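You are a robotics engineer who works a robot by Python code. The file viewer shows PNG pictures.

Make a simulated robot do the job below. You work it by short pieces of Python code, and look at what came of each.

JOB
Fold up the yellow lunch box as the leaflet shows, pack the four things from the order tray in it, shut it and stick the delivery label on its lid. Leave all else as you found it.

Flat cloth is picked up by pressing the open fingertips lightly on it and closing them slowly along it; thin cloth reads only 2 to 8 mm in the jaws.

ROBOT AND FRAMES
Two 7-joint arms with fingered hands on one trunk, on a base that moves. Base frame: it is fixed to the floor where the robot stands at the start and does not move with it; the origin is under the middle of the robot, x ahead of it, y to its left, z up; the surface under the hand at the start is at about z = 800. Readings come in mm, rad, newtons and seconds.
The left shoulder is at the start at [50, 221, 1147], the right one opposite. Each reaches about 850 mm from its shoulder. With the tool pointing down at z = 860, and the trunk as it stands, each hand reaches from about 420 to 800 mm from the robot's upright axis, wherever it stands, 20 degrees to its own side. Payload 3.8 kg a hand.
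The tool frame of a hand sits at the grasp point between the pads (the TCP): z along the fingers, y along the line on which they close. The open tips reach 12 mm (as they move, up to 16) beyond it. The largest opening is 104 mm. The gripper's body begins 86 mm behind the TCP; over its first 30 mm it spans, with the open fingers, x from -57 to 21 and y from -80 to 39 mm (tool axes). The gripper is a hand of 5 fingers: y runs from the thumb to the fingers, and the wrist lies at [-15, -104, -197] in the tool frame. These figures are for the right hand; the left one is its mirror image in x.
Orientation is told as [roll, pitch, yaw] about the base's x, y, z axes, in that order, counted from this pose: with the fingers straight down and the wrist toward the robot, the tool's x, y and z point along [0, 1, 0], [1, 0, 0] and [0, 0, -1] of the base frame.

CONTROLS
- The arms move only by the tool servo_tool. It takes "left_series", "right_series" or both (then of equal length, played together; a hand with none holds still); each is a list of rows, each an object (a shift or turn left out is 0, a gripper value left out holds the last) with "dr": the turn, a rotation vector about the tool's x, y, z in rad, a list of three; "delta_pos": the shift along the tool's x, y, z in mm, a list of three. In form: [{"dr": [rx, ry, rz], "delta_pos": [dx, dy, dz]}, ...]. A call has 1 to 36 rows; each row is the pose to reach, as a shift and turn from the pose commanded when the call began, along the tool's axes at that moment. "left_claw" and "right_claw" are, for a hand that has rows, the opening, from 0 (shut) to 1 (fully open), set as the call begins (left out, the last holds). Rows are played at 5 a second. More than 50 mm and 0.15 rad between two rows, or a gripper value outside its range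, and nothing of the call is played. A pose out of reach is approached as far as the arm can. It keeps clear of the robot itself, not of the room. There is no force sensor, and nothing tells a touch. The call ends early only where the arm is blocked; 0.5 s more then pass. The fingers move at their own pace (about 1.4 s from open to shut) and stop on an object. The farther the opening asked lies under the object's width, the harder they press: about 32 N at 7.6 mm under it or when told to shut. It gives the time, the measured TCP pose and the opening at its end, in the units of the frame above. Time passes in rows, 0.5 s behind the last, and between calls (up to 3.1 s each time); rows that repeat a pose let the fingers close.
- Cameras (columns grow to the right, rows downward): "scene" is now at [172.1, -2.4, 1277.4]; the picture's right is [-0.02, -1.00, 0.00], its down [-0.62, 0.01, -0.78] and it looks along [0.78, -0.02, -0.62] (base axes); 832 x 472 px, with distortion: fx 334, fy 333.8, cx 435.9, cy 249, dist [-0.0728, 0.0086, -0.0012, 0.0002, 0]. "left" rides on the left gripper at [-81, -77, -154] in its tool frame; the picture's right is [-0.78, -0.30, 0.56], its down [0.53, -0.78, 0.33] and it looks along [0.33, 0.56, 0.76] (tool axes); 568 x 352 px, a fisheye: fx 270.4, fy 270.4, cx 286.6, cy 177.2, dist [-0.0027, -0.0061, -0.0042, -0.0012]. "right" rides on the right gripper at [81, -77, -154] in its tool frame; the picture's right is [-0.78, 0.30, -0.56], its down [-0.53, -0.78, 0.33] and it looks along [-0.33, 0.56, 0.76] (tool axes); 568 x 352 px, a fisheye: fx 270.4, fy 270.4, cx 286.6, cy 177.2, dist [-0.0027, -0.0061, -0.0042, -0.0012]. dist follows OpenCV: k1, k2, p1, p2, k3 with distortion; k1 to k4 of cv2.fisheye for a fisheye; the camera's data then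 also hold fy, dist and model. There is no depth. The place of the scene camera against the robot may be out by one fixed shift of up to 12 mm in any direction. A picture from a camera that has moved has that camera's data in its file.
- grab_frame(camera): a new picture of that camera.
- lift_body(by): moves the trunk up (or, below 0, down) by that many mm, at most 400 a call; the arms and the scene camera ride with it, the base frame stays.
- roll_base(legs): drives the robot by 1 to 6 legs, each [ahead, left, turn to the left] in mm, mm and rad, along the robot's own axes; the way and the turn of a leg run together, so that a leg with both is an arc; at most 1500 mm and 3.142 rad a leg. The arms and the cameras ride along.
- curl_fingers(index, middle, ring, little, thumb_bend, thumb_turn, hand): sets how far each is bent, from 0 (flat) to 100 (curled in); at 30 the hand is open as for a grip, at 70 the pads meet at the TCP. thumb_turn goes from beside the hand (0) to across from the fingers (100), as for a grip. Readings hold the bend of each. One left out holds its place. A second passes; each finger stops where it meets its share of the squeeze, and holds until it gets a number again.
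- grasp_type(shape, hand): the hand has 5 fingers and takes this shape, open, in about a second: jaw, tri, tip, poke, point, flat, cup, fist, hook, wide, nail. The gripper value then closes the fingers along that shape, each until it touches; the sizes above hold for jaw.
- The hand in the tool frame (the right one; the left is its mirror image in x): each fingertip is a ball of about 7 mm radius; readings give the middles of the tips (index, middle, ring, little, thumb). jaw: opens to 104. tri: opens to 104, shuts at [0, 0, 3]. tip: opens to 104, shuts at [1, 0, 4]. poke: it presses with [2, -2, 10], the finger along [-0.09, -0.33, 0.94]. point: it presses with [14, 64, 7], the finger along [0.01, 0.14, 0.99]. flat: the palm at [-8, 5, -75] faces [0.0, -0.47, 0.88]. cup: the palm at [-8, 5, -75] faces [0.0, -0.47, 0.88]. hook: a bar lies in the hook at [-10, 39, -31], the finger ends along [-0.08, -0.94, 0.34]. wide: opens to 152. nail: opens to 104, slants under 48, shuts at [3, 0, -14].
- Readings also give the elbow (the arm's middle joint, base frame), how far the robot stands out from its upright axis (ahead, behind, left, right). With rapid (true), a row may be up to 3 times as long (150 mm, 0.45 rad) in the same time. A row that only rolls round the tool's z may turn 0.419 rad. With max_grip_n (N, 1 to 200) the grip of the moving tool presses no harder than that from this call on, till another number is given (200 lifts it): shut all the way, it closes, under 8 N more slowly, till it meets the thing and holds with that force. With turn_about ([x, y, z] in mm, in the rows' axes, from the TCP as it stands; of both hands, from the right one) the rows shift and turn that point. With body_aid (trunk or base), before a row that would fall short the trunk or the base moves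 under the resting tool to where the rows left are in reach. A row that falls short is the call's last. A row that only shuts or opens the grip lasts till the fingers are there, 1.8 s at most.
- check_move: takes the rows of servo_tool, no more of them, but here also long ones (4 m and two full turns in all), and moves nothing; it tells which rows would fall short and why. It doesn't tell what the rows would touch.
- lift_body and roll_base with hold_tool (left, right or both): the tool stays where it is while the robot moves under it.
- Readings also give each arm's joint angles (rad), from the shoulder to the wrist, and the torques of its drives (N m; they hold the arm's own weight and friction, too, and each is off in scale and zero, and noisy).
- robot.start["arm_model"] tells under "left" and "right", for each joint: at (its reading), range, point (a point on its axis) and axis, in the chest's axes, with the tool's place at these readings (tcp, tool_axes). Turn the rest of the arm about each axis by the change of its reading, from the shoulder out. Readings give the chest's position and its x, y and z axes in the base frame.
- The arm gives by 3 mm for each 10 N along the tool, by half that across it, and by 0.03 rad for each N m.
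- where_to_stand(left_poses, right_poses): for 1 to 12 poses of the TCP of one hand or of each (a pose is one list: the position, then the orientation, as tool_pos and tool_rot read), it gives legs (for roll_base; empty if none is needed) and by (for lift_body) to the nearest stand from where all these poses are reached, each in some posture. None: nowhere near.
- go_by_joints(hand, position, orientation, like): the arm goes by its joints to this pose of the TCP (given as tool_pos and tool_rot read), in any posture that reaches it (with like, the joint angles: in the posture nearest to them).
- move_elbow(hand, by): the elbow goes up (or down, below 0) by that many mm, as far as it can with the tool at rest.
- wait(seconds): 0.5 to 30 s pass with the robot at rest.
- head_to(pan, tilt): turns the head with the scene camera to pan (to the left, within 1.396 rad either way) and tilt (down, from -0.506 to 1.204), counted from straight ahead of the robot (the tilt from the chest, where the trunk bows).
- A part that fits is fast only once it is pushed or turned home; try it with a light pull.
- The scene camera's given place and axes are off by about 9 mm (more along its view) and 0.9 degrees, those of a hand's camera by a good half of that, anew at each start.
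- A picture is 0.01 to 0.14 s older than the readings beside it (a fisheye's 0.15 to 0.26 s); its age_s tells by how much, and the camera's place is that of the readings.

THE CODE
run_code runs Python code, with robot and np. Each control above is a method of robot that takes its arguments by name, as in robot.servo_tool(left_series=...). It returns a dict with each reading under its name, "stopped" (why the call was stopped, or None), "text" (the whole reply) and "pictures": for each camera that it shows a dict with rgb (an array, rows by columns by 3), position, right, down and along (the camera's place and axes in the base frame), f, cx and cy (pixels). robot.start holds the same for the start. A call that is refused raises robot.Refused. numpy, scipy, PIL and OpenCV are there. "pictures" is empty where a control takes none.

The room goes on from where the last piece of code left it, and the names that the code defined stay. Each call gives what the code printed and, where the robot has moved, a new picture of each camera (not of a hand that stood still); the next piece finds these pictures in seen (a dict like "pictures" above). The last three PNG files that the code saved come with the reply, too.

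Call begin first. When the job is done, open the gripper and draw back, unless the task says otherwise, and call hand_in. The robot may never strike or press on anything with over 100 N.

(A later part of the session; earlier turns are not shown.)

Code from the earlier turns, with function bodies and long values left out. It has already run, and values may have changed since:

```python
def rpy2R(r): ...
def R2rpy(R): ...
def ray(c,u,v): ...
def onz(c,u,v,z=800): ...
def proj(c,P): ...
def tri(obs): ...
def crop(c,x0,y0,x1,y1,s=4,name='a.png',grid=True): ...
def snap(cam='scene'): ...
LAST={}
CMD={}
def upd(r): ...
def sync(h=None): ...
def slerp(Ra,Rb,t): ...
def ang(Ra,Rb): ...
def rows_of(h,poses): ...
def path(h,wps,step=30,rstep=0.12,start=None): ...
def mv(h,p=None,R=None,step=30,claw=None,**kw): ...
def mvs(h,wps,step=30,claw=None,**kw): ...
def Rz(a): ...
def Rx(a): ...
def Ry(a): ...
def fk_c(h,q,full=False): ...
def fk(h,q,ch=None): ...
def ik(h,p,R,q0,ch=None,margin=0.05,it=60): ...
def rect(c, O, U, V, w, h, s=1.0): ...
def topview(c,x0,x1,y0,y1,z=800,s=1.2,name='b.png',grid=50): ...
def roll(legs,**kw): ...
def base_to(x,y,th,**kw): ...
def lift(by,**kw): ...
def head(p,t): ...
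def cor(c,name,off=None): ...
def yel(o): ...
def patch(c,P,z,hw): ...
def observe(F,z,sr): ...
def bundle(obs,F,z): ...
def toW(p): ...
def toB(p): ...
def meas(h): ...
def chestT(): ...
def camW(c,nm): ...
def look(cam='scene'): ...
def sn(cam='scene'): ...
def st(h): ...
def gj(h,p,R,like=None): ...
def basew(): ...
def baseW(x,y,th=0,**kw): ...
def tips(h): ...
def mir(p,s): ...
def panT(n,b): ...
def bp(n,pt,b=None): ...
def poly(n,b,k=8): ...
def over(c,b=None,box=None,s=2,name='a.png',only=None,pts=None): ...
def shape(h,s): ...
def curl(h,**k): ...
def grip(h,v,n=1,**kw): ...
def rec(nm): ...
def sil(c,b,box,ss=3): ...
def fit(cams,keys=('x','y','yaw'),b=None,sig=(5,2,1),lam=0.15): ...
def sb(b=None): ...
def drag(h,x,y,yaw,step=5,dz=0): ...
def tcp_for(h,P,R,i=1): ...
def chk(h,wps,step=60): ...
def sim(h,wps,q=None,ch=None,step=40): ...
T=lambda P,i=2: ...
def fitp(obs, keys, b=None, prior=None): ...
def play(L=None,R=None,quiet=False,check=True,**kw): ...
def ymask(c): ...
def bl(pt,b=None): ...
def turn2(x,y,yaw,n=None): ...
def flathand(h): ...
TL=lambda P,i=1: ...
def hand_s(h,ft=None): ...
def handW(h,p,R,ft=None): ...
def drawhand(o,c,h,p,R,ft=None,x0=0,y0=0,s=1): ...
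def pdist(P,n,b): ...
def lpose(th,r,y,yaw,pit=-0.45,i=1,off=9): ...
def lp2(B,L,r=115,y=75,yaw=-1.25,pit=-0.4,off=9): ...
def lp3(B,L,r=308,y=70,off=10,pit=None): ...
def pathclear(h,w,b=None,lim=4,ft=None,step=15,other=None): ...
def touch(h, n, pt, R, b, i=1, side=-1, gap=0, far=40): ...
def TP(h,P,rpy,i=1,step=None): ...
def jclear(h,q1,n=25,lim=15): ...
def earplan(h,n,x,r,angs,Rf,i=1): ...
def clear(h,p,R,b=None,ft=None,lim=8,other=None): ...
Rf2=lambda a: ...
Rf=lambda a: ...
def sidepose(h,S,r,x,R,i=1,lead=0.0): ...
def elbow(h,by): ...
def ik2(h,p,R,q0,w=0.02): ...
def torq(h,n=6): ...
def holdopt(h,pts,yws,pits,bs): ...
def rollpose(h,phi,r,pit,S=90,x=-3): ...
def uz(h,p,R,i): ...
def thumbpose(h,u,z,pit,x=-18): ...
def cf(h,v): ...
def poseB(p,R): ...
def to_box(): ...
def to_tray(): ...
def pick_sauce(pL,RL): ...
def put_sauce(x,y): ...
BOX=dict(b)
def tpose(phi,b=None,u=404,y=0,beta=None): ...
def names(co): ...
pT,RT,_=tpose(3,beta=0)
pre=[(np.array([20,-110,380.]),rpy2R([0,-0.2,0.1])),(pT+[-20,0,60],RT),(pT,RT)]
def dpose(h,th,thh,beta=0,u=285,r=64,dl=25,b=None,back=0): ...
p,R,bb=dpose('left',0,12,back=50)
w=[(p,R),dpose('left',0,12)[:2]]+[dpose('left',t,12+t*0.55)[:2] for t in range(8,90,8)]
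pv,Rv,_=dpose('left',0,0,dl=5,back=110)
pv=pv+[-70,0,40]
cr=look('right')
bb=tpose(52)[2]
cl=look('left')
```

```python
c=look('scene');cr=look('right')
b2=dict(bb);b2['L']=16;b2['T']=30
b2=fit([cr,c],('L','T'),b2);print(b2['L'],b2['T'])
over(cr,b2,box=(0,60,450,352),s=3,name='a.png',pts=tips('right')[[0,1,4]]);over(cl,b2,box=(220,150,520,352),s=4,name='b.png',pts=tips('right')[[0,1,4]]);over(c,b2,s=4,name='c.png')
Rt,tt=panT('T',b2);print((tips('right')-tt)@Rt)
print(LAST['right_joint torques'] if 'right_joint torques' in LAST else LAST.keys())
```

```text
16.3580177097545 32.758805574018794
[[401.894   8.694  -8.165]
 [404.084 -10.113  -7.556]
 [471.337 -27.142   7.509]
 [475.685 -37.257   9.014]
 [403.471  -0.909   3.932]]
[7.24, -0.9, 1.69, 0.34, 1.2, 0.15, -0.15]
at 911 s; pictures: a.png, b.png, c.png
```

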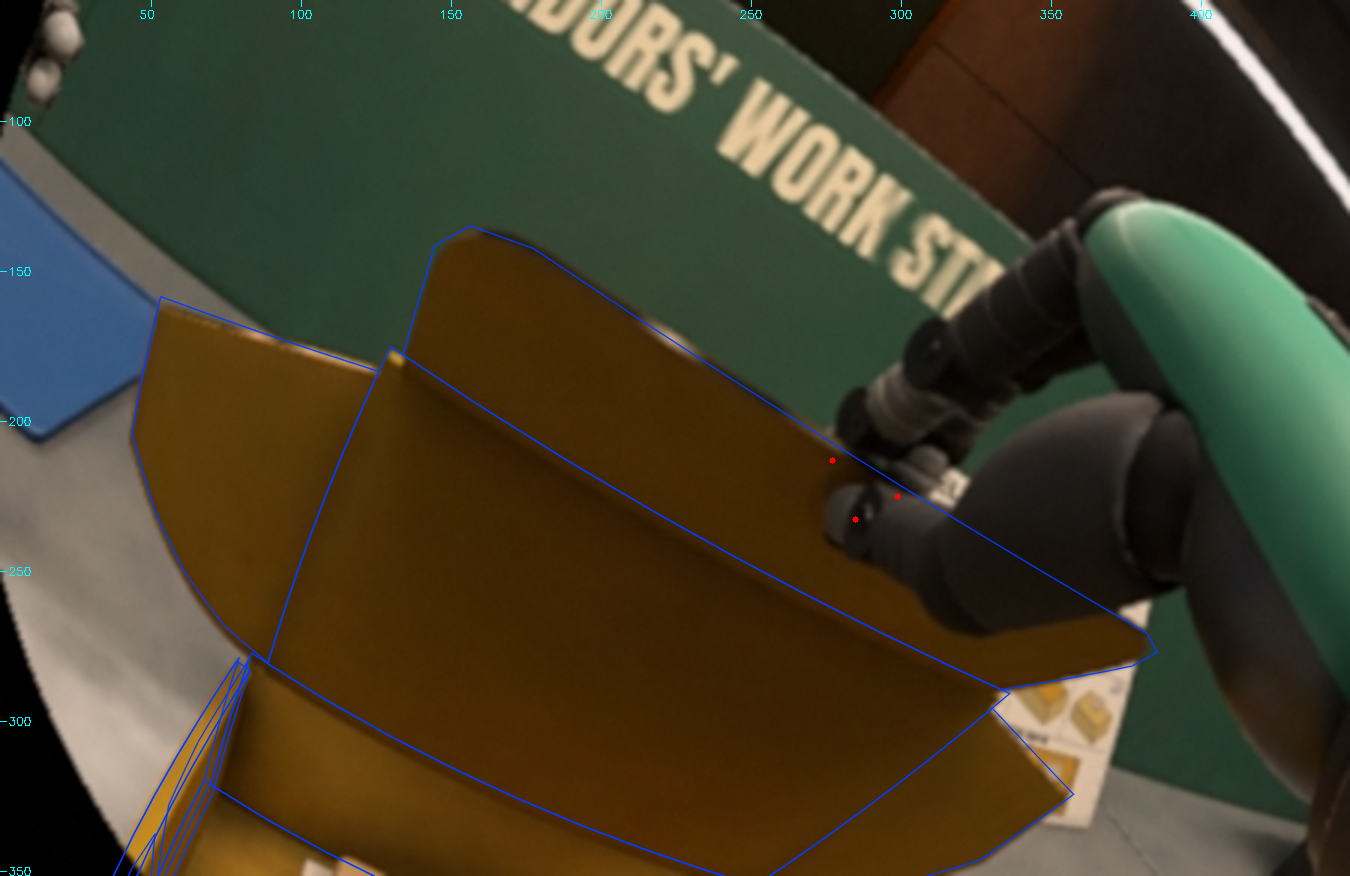

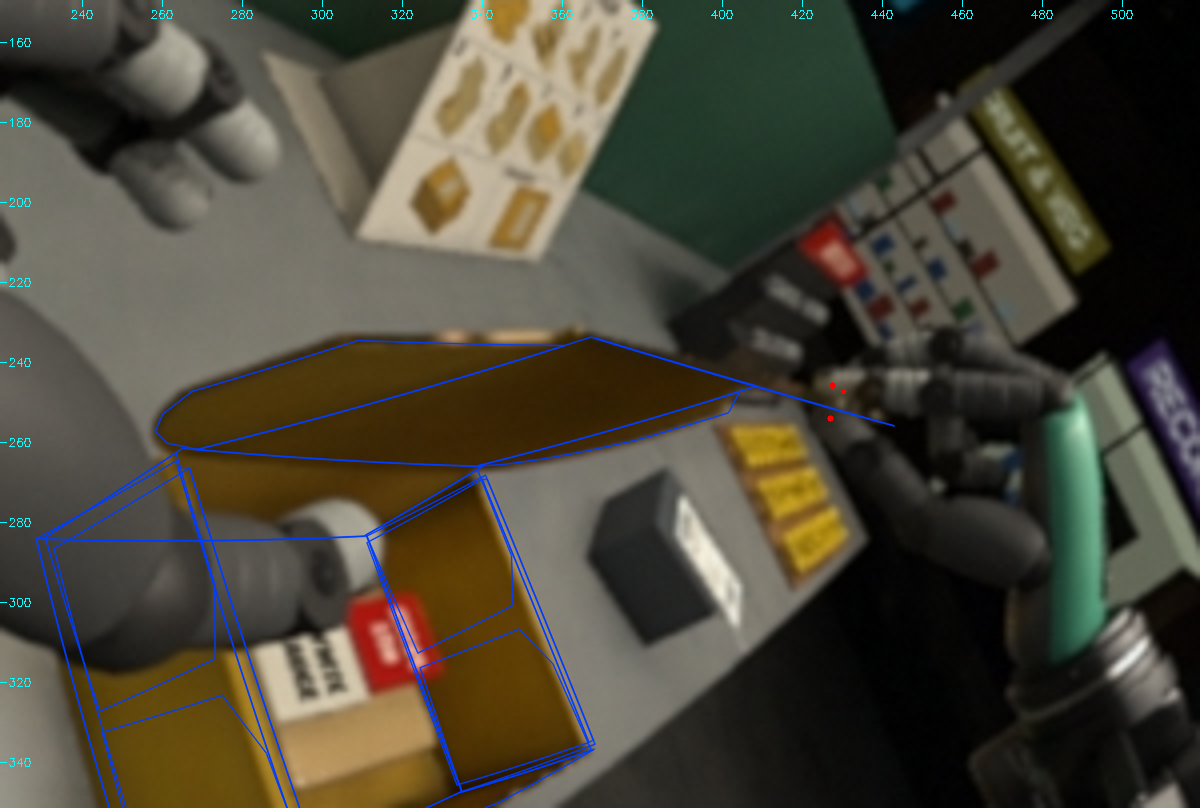

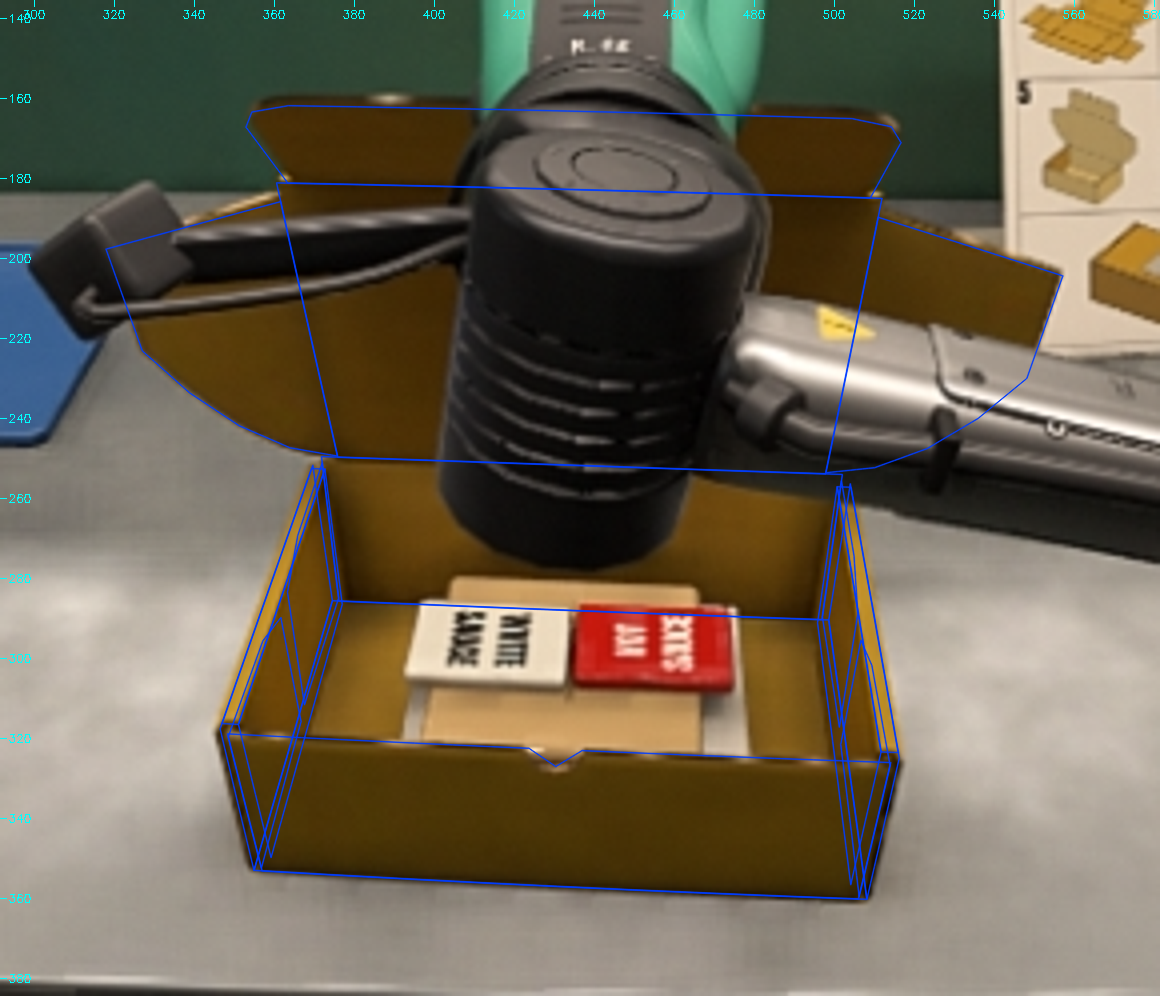

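```python
def tfit(b0):
    c=look('scene');cr=look('right');cl=look('left')
    b2=fit([cr,c,cl],('x','B','L','T'),b0);print({k:round(b2[k],1) for k in('x','B','L','T')})
    over(cr,b2,box=(0,60,450,352),s=2,name='a.png',pts=tips('right')[[0,1,4]]);over(cl,b2,box=(220,150,520,352),s=4,name='b.png',pts=tips('right')[[0,1,4]])
    Rt,tt=panT('T',b2);print(((tips('right')-tt)@Rt)[[0,1,4]]);return b2
mvs('right',[tpose(a)[:2] for a in range(56,89,4)],step=10)
bb=tpose(80)[2];b2=tfit(bb)
```

```text
R pos [134.6  66.7 257.9] rpy [-0.   -1.3  -0.03] err [-3.   1.7  5.8] 0.013 gap 0.2 q [ 1.39  0.46 -1.65  1.9  -0.72 -1.54  1.7 ]
{'x': 135.4, 'B': 87.7, 'L': 9.8, 'T': 85.3}
[[404.393  11.752  -5.403]
 [404.931 -11.154  -7.007]
 [409.52    0.414   5.51 ]]
at 914 s; pictures: scene, right, a.png, b.png
```

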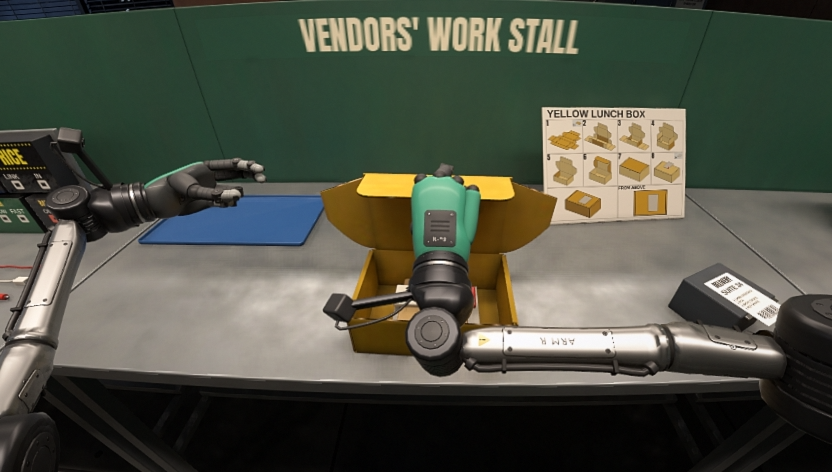

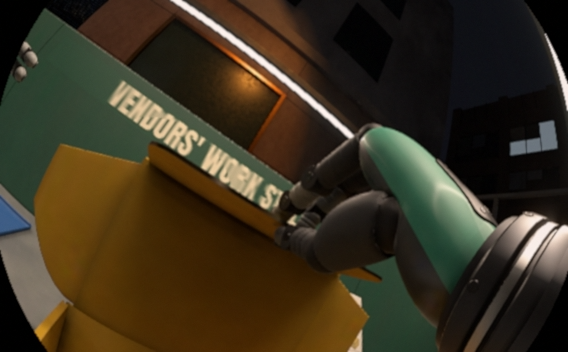

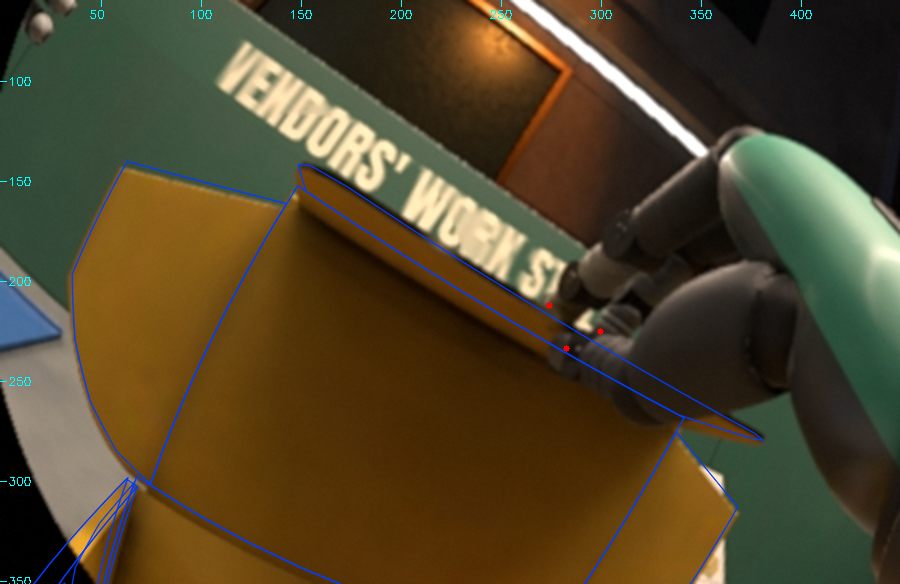

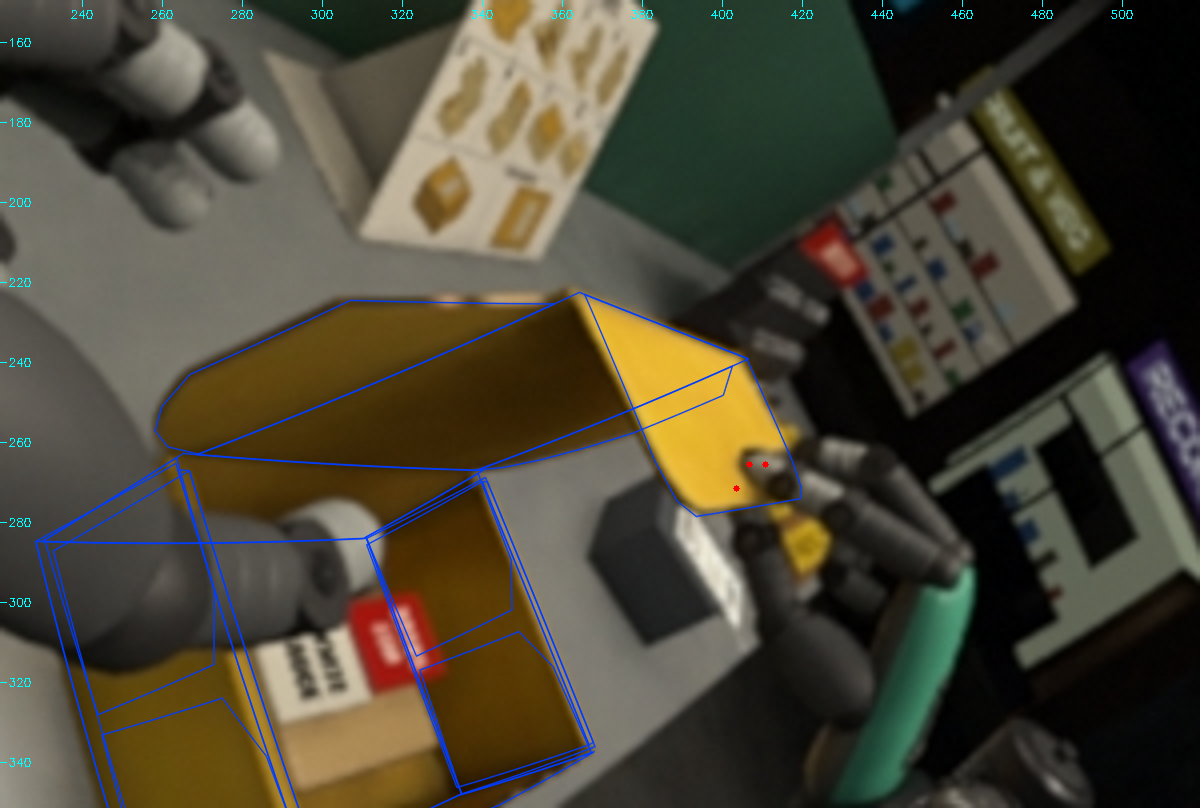

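```python
mvs('right',[tpose(a)[:2] for a in (92,96,100,104,107)],step=10)
b2=tfit(tpose(104)[2])
mvs('right',[tpose(a,beta=be)[:2] for a,be in ((100,11),(92,9),(84,7),(76,4),(70,2))],step=12)
grip('right',0.5,2)
p,R,_=tpose(70,beta=2)
mvs('right',[(p-R[:,2]*70,R)],step=25)
b2=tfit(tpose(68,beta=1)[2])
```

```text
R pos [138.8  65.4 238.1] rpy [ 0.08 -1.51 -0.11] err [-4.   0.7  6.7] 0.018 gap 0.2 q [ 1.34  0.4  -1.74  1.71 -1.01 -1.59  1.87]
{'x': 132.8, 'B': 85.8, 'L': 10.3, 'T': 103.4}
[[406.655   8.571  -5.799]
 [407.162  -7.339  -6.916]
 [411.737   1.016   4.899]]
R pos [172.   63.9 285.5] rpy [ 0.01 -0.91 -0.05] err [0.4 0.2 1. ] 0.008 gap 0.2 q [ 1.48  0.44 -1.4   1.86 -0.15 -1.44  1.45]
R pos [114.8  65.9 328.6] rpy [-0.01 -0.91 -0.04] err [-1.5  0.2  1.2] 0.004 gap 51.0 q [ 1.54  0.46 -1.35  2.05 -0.07 -1.61  1.37]
{'x': 135.6, 'B': 88.4, 'L': -1.2, 'T': 66.0}
[[466.952   9.237 -41.792]
 [466.717  -8.467 -40.243]
 [480.452   0.949  23.624]]
at 921 s; pictures: scene, right, a.png, b.png
```

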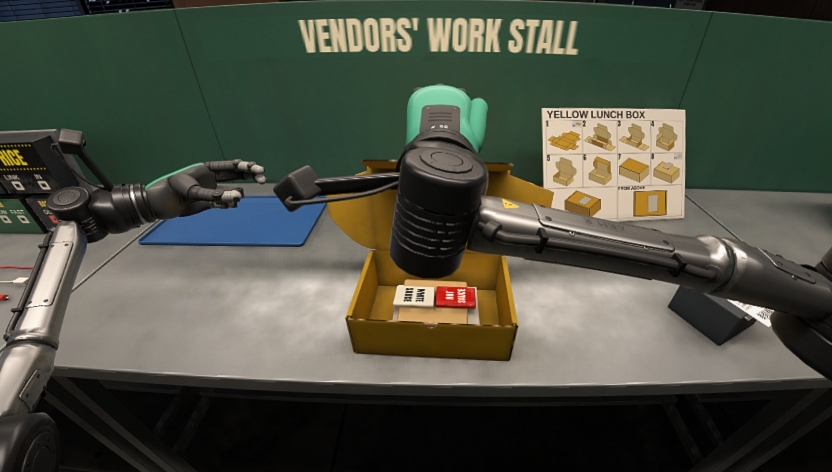

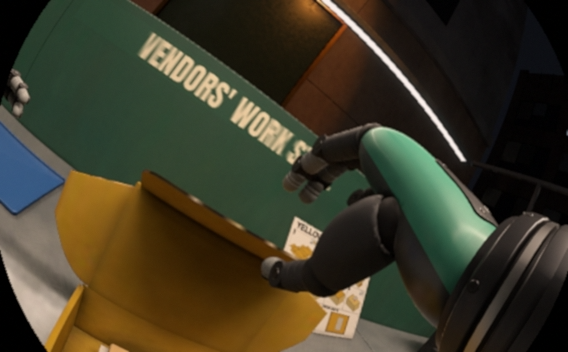

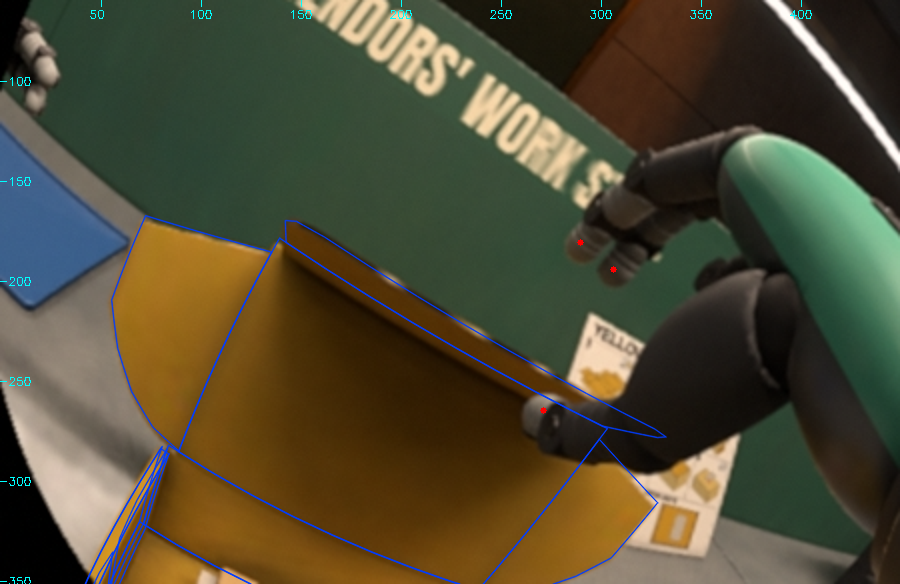

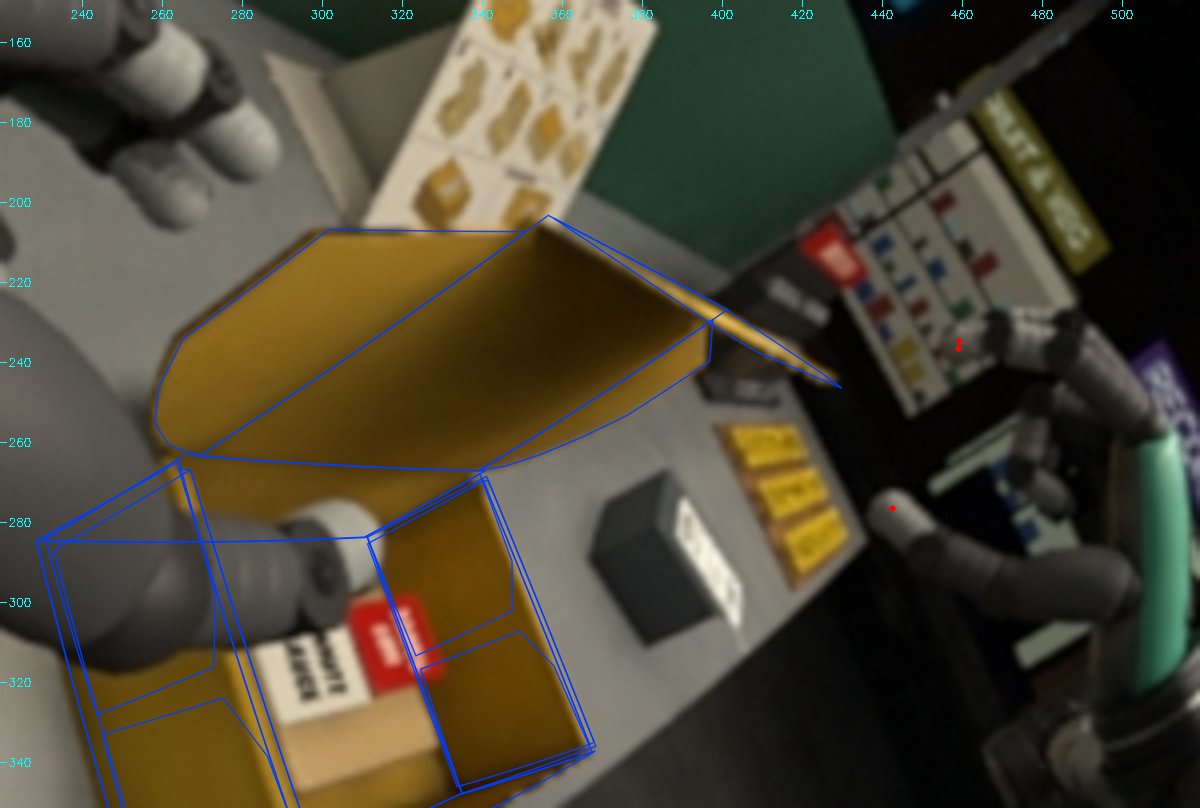

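```python
BOX.update(T=66,L=-1.2,B=87.8)
grip('right',0.0,2);grip('left',0.0,2)
FT={h:np.array(LAST[h+'_fingertips']) for h in('left','right')};print(FT)
def both(th,thh,beta=0,dl=25,u=288,r=64,back=0):
    return {h:dpose(h,th,thh,beta,u,r,dl,back=back) for h in('left','right')}
def rep(*a,**k):
    D=both(*a,**k);p,R,bb=D['left'];p2,R2,_=D['right']
    o=clear('left',p,R,bb,lim=12,other=('right',p2,R2));o={k_:v for k_,v in o.items() if not(k_.startswith('Dl') and k_[3] in 'IMT')}
    print(a,k,p.round(),o)
for th in (0,30,60,90): rep(th,8+0.66*th)
for be in (20,35,45,55):
    for dl in (5,15,25):
        for thh in (55,67): rep(90,thh,be,dl=dl,u=295)
```

```text
{'left': array([[ -9.1,   3.5,   3.6],
       [ 10.4,   3.2,   3.8],
       [ 25. ,  -7.6, -57.4],
       [ 36. ,  -8. , -63.2],
       [  0.3,  -6.1,   3. ]]), 'right': array([[  9.8,   2.6,   4.2],
       [ -8.4,   0.2,   2. ],
       [-24.6,  -5.8, -66.5],
       [-36.9,  -4.8, -71.6],
       [  0.4,   0.8,  -0.6]])}
(0, 8.0) {} [237. 246. 207.] {}
(30, 27.8) {} [203. 238. 208.] {}
(60, 47.6) {} [178. 215. 210.] {}
(90, 67.4) {} [168. 183. 210.] {}
(90, 55, 20) {'dl': 5, 'u': 295} [130. 185. 189.] {}
(90, 67, 20) {'dl': 5, 'u': 295} [129. 184. 189.] {}
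(90, 55, 20) {'dl': 15, 'u': 295} [130. 185. 190.] {}
(90, 67, 20) {'dl': 15, 'u': 295} [129. 184. 190.] {}
(90, 55, 20) {'dl': 25, 'u': 295} [130. 185. 190.] {}
(90, 67, 20) {'dl': 25, 'u': 295} [130. 184. 190.] {}
(90, 55, 35) {'dl': 5, 'u': 295} [108. 186. 161.] {}
(90, 67, 35) {'dl': 5, 'u': 295} [108. 185. 161.] {}
(90, 55, 35) {'dl': 15, 'u': 295} [108. 186. 162.] {}
(90, 67, 35) {'dl': 15, 'u': 295} [108. 185. 162.] {}
(90, 55, 35) {'dl': 25, 'u': 295} [108. 185. 162.] {}
(90, 67, 35) {'dl': 25, 'u': 295} [108. 185. 162.] {}
(90, 55, 45) {'dl': 5, 'u': 295} [ 98. 186. 140.] {}
(90, 67, 45) {'dl': 5, 'u': 295} [ 97. 185. 140.] {}
(90, 55, 45) {'dl': 15, 'u': 295} [ 98. 186. 140.] {}
(90, 67, 45) {'dl': 15, 'u': 295} [ 98. 185. 140.] {}
(90, 55, 45) {'dl': 25, 'u': 295} [ 98. 186. 141.] {}
(90, 67, 45) {'dl': 25, 'u': 295} [ 98. 185. 141.] {'T:T': 11}
(90, 55, 55) {'dl': 5, 'u': 295} [ 92. 186. 117.] {'Sl:M': 9, 'Sl:Mtip': 11, 'Ul:M': 8, 'Ul:Mtip': 7, 'Il:Mtip': 9}
(90, 67, 55) {'dl': 5, 'u': 295} [ 91. 186. 117.] {'EFl:R': 12, 'Sl:M': 9, 'Sl:Mtip': 11, 'Sl:R': 10, 'Ul:M': 8, 'Ul:Mtip': 7, 'Il:Mtip': 9}
(90, 55, 55) {'dl': 15, 'u': 295} [ 92. 186. 118.] {'Sl:M': 11, 'Sl:Mtip': 11, 'Ul:M': 10, 'Ul:Mtip': 7, 'Il:Mtip': 9}
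(90, 67, 55) {'dl': 15, 'u': 295} [ 91. 186. 118.] {'T:T': 11, 'Sl:M': 11, 'Sl:Mtip': 11, 'Ul:M': 10, 'Ul:Mtip': 7, 'Il:Mtip': 9}
(90, 55, 55) {'dl': 25, 'u': 295} [ 92. 186. 118.] {'T:T': 10, 'Sl:Mtip': 11, 'Ul:M': 12, 'Ul:Mtip': 8, 'Il:Mtip': 10}
(90, 67, 55) {'dl': 25, 'u': 295} [ 91. 185. 118.] {'T:T': -1, 'Sl:Mtip': 11, 'Ul:M': 12, 'Ul:Mtip': 8, 'Il:Mtip': 10}
at 926 s; pictures: scene, right, left
```

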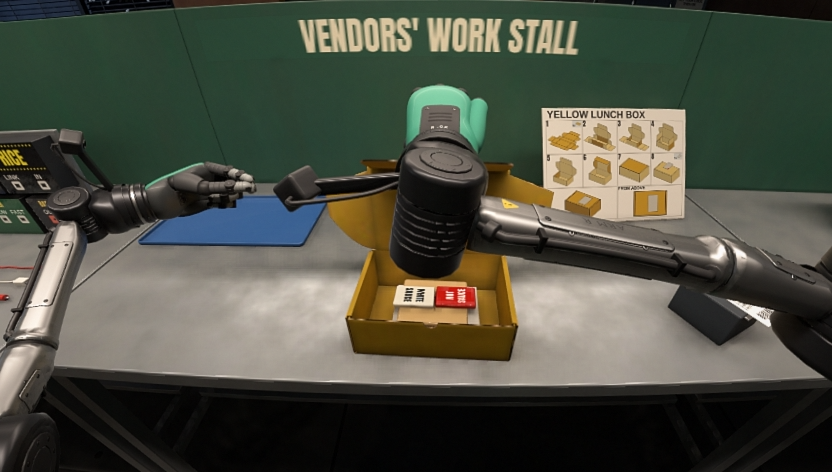

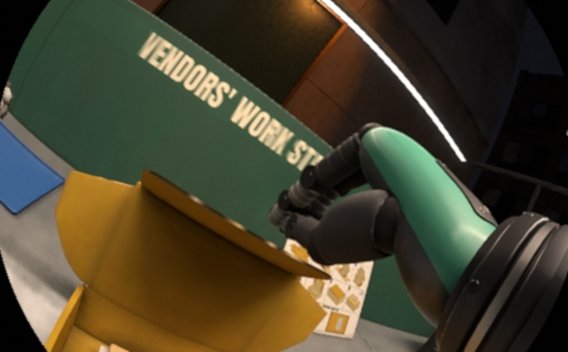

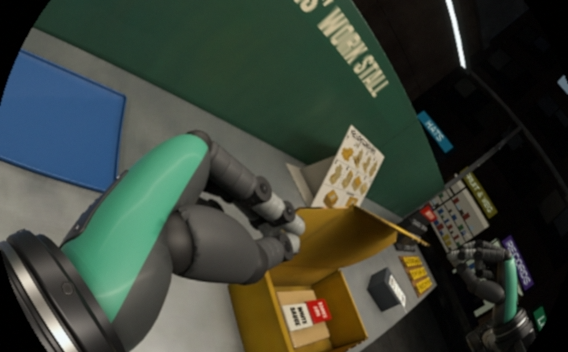

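```python
def foldpose(h,th):
    p,R,bb=dpose(h,th,6+0.64*th,0,291,62,35)
    s=1 if h=='left' else -1
    return p-s*Rz(BOX['yaw'])[:,1]*4*min(1,th/15)*(1-0.4*th/90),R
def lowpose(h,be,th=91):
    p,R,bb=dpose(h,th,6+0.64*91-4*be/55,be,291,62,35-23*be/55)
    s=1 if h=='left' else -1
    return p-s*Rz(BOX['yaw'])[:,1]*2.4,R
grip('right',0.45,1);grip('left',0.45,1)
PRE={}
for h in('left','right'):
    p,R=foldpose(h,0)
    PRE[h]=([(np.array([60,-120,330.]),slerp(CMD[h][1],R,0.5)),(p-R[:,2]*60+[-50,-20,20],R)] if h=='right' else [])+[(p-R[:,2]*60,R)]
    w1=PRE[h]+[(p,R)]+[foldpose(h,t) for t in range(7,92,7)];w2=w1+[lowpose(h,t) for t in range(5,56,5)]
    print(h,pathclear(h,PRE[h],lim=20),sim(h,PRE[h]),sim(h,w1),sim(h,w2),chk(h,w2),sep='\n ')
```

```text
left
 {}
 (np.float64(0.0), np.float64(0.73), array([ 1.08,  0.59, -0.29,  1.17,  1.37, -1.18,  0.44]), array([-188.,  439.,  224.]))
 (np.float64(0.0), np.float64(0.5), array([ 0.66,  0.16, -0.45,  1.96, -0.31, -1.5 ,  1.8 ]), array([-236.,  318.,  109.]))
 (np.float64(0.0), np.float64(0.33), array([-0.04,  0.06, -0.29,  2.12, -0.68, -0.66,  2.08]), array([-429.,  292.,   55.]))
 every row is in reach [28 rows]
right
 {}
 (np.float64(0.0), np.float64(0.14), array([ 1.15,  0.89, -0.71,  1.35,  1.64, -0.89,  0.61]), array([-225., -373.,  261.]))
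 (np.float64(0.0), np.float64(0.14), array([ 0.65,  0.11, -0.48,  1.96, -0.42, -1.56,  1.83]), array([-240., -177.,  106.]))
 (np.float64(0.0), np.float64(0.14), array([-0.04,  0.04, -0.37,  2.12, -0.86, -0.74,  2.22]), array([-432., -159.,   55.]))
 every row is in reach [33 rows]
at 929 s; pictures: scene, right, left
```

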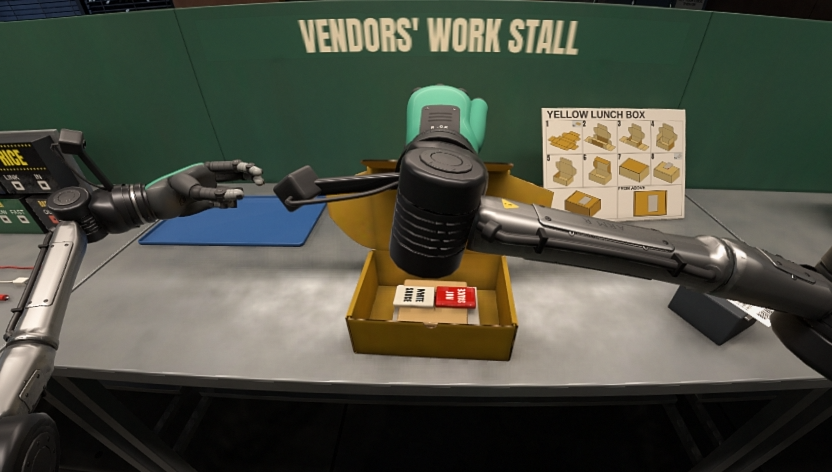

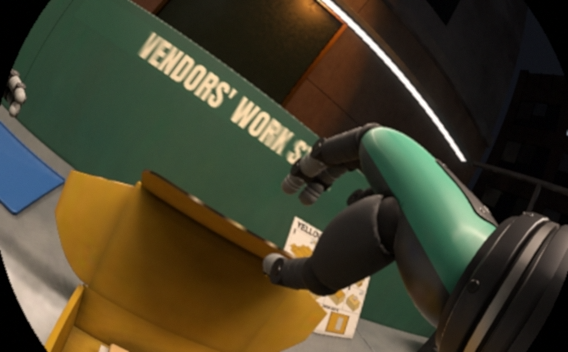

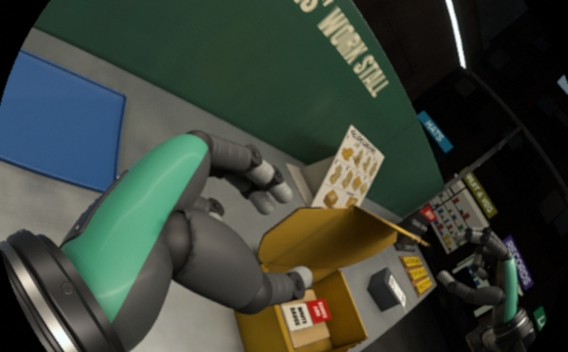

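```python
play(L=path('left',PRE['left'],25),R=path('right',PRE['right'],30))
c=look('scene');cl=look('left');cr=look('right')
b2=fit([c,cl,cr],('x','y','yaw','B','L','T','Dl','Dr'));print({k:round(b2[k],3) for k in('x','y','yaw','B','L','T','Dl','Dr')})
over(cl,b2,box=(150,60,500,352),s=3,name='b.png');over(cr,b2,box=(70,60,420,352),s=3,name='c.png')
```

```text
L pos [236.7 290.5 243.7] rpy [-0.96  0.    0.07] err [ 3.1 -2.2 -0.8] 0.003 gap 46.6 q [ 1.07  0.55 -0.24  1.15  1.32 -1.2   0.42]
R pos [ 212.  -168.7  245.6] rpy [ 0.95  0.   -0.15] err [-4.3  0.7  1.1] 0.007 gap 46.6 q [ 1.25  0.96 -0.9   1.37  1.75 -0.8   0.61]
{'x': 135.296, 'y': 65.481, 'yaw': -0.042, 'B': 87.19, 'L': 0.204, 'T': 64.484, 'Dl': 0.482, 'Dr': -0.562}
at 933 s; pictures: scene, right, left, b.png, c.png
```

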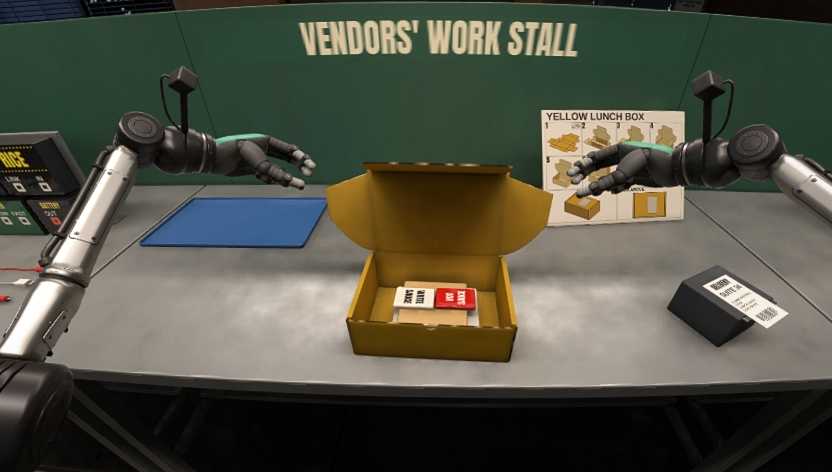

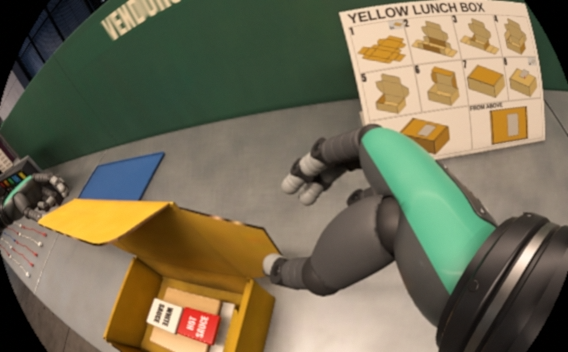

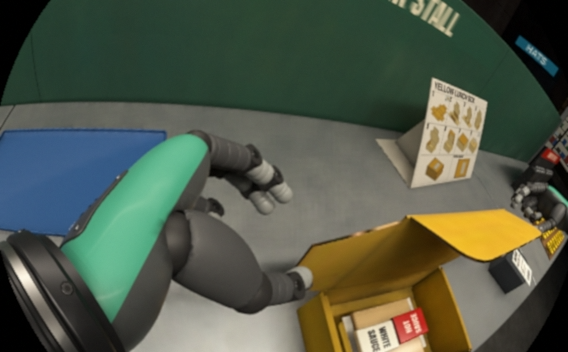

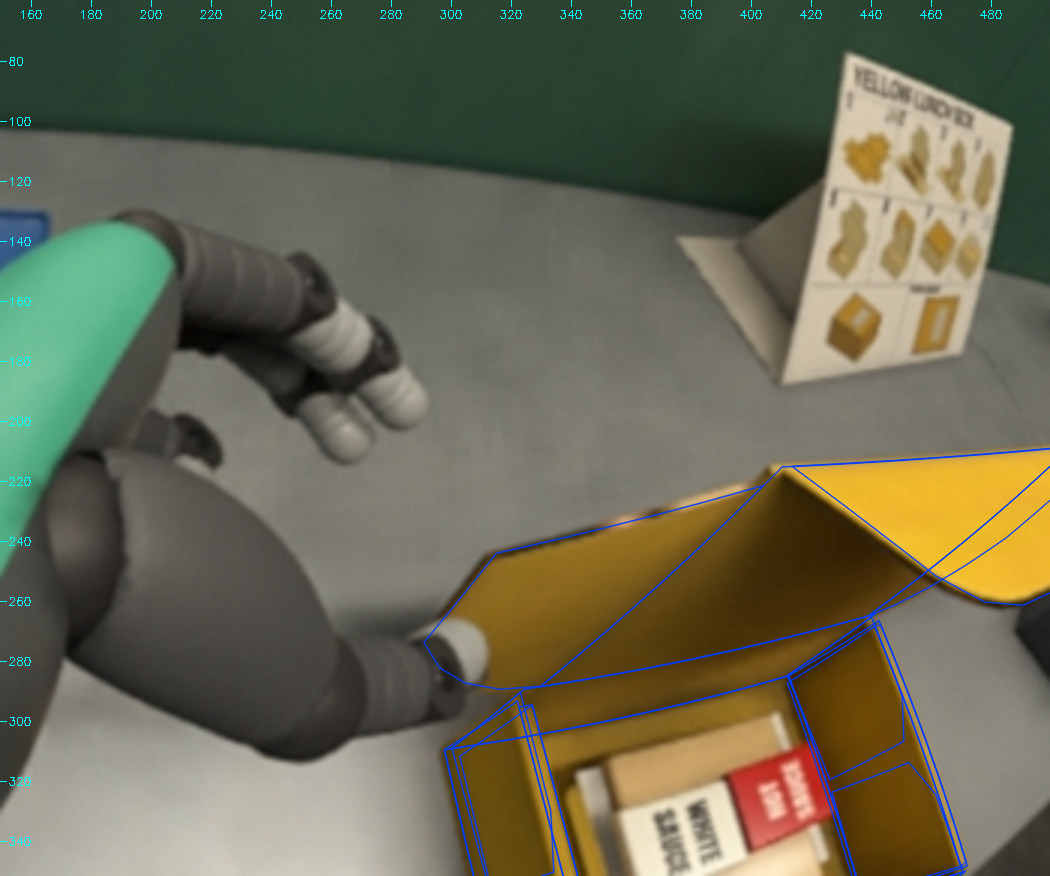

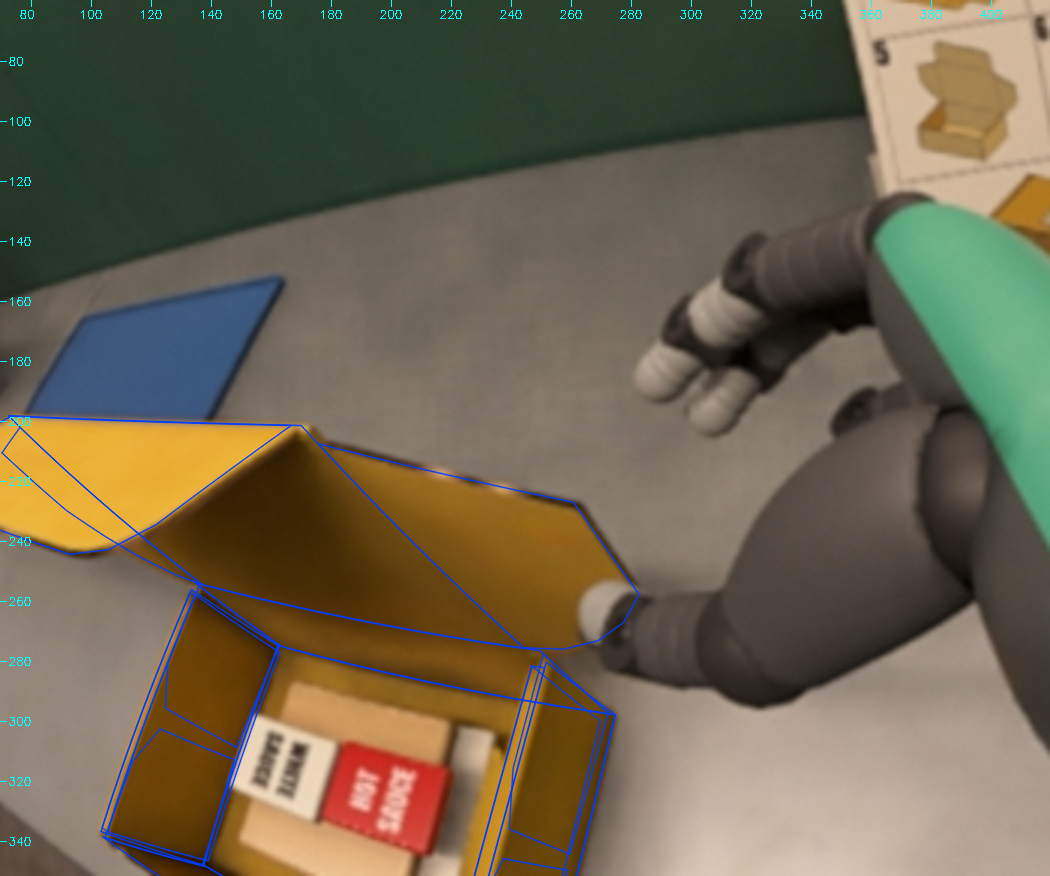

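```python
BOX.update(x=135.3,y=65.5,yaw=-0.041,B=87.5,L=-0.3,T=65)
HH=('left','right')
def play2(f,args,step=10,**kw):
    S={h:[] for h in HH}
    for a in args:
        for h in HH: S[h].append(f(h,a))
    return play(L=S['left'],R=S['right'],**kw)
def dfit(b0,keys=('L','Dl','Dr')):
    c=look('scene');cl=look('left');cr=look('right')
    b2=fit([c,cl,cr],keys,b0);print({k:round(b2[k],3) for k in keys})
    over(c,b2,s=4,name='a.png');over(cl,b2,box=(150,60,568,352),s=3,name='b.png',pts=tips('left')[[0,1,4]]);over(cr,b2,box=(0,60,420,352),s=3,name='c.png',pts=tips('right')[[0,1,4]])
    for h,n in(('left','Dl'),('right','Dr')):
        Rt,tt=panT(n,b2);print(((tips(h)-tt)@Rt)[[0,1,4]].round(1).tolist())
    return b2
play(L=path('left',[foldpose('left',0)],15),R=path('right',[foldpose('right',0)],15))
play2(foldpose,[0,0,0],left_claw=0,right_claw=0,max_grip_n=24)
play2(foldpose,list(range(4,53,4)))
b2=dfit({**BOX,'Dl':45,'Dr':45,'L':3})
```

```text
L pos [237.2 244.2 209.6] rpy [-0.96 -0.    0.06] err [ 0.5  0.3 -0.5] 0.003 gap 46.6 q [ 1.01  0.48 -0.27  1.21  1.26 -1.12  0.46]
R pos [ 219.  -121.2  209.6] rpy [ 0.95 -0.   -0.14] err [-2.8 -0.7 -0.5] 0.008 gap 46.6 q [ 1.25  0.89 -0.99  1.39  1.66 -0.69  0.7 ]
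L pos [237.5 243.3 209.7] rpy [-0.96  0.    0.06] err [ 0.8 -0.5 -0.4] 0.003 gap 0.0 q [ 1.01  0.48 -0.27  1.21  1.26 -1.12  0.46]
R pos [ 219.4 -121.   209.3] rpy [ 0.95 -0.   -0.14] err [-2.3 -0.4 -0.8] 0.007 gap 0.0 q [ 1.25  0.89 -0.99  1.39  1.66 -0.69  0.7 ]
L pos [185.5 224.2 213.1] rpy [-0.96  0.    0.66] err [0.2 5.8 0.6] 0.014 gap 0.0 q [ 0.67  0.51 -0.3   1.92  0.4  -1.16  1.49]
R pos [173.2 -94.9 213. ] rpy [ 0.96  0.   -0.74] err [ 0.6 -3.9  0.5] 0.014 gap 0.0 q [ 1.17  0.98 -1.04  1.98  0.46 -1.02  2.17]
{'L': 0.054, 'Dl': 50.785, 'Dr': 53.57}
[[300.0, 172.3, -4.2], [284.2, 187.1, -5.4], [292.3, 182.2, 6.7]]
[[299.5, -171.4, -5.9], [287.4, -182.9, -7.1], [293.6, -180.0, 5.9]]
at 941 s; pictures: scene, right, left, a.png, b.png, c.png
```

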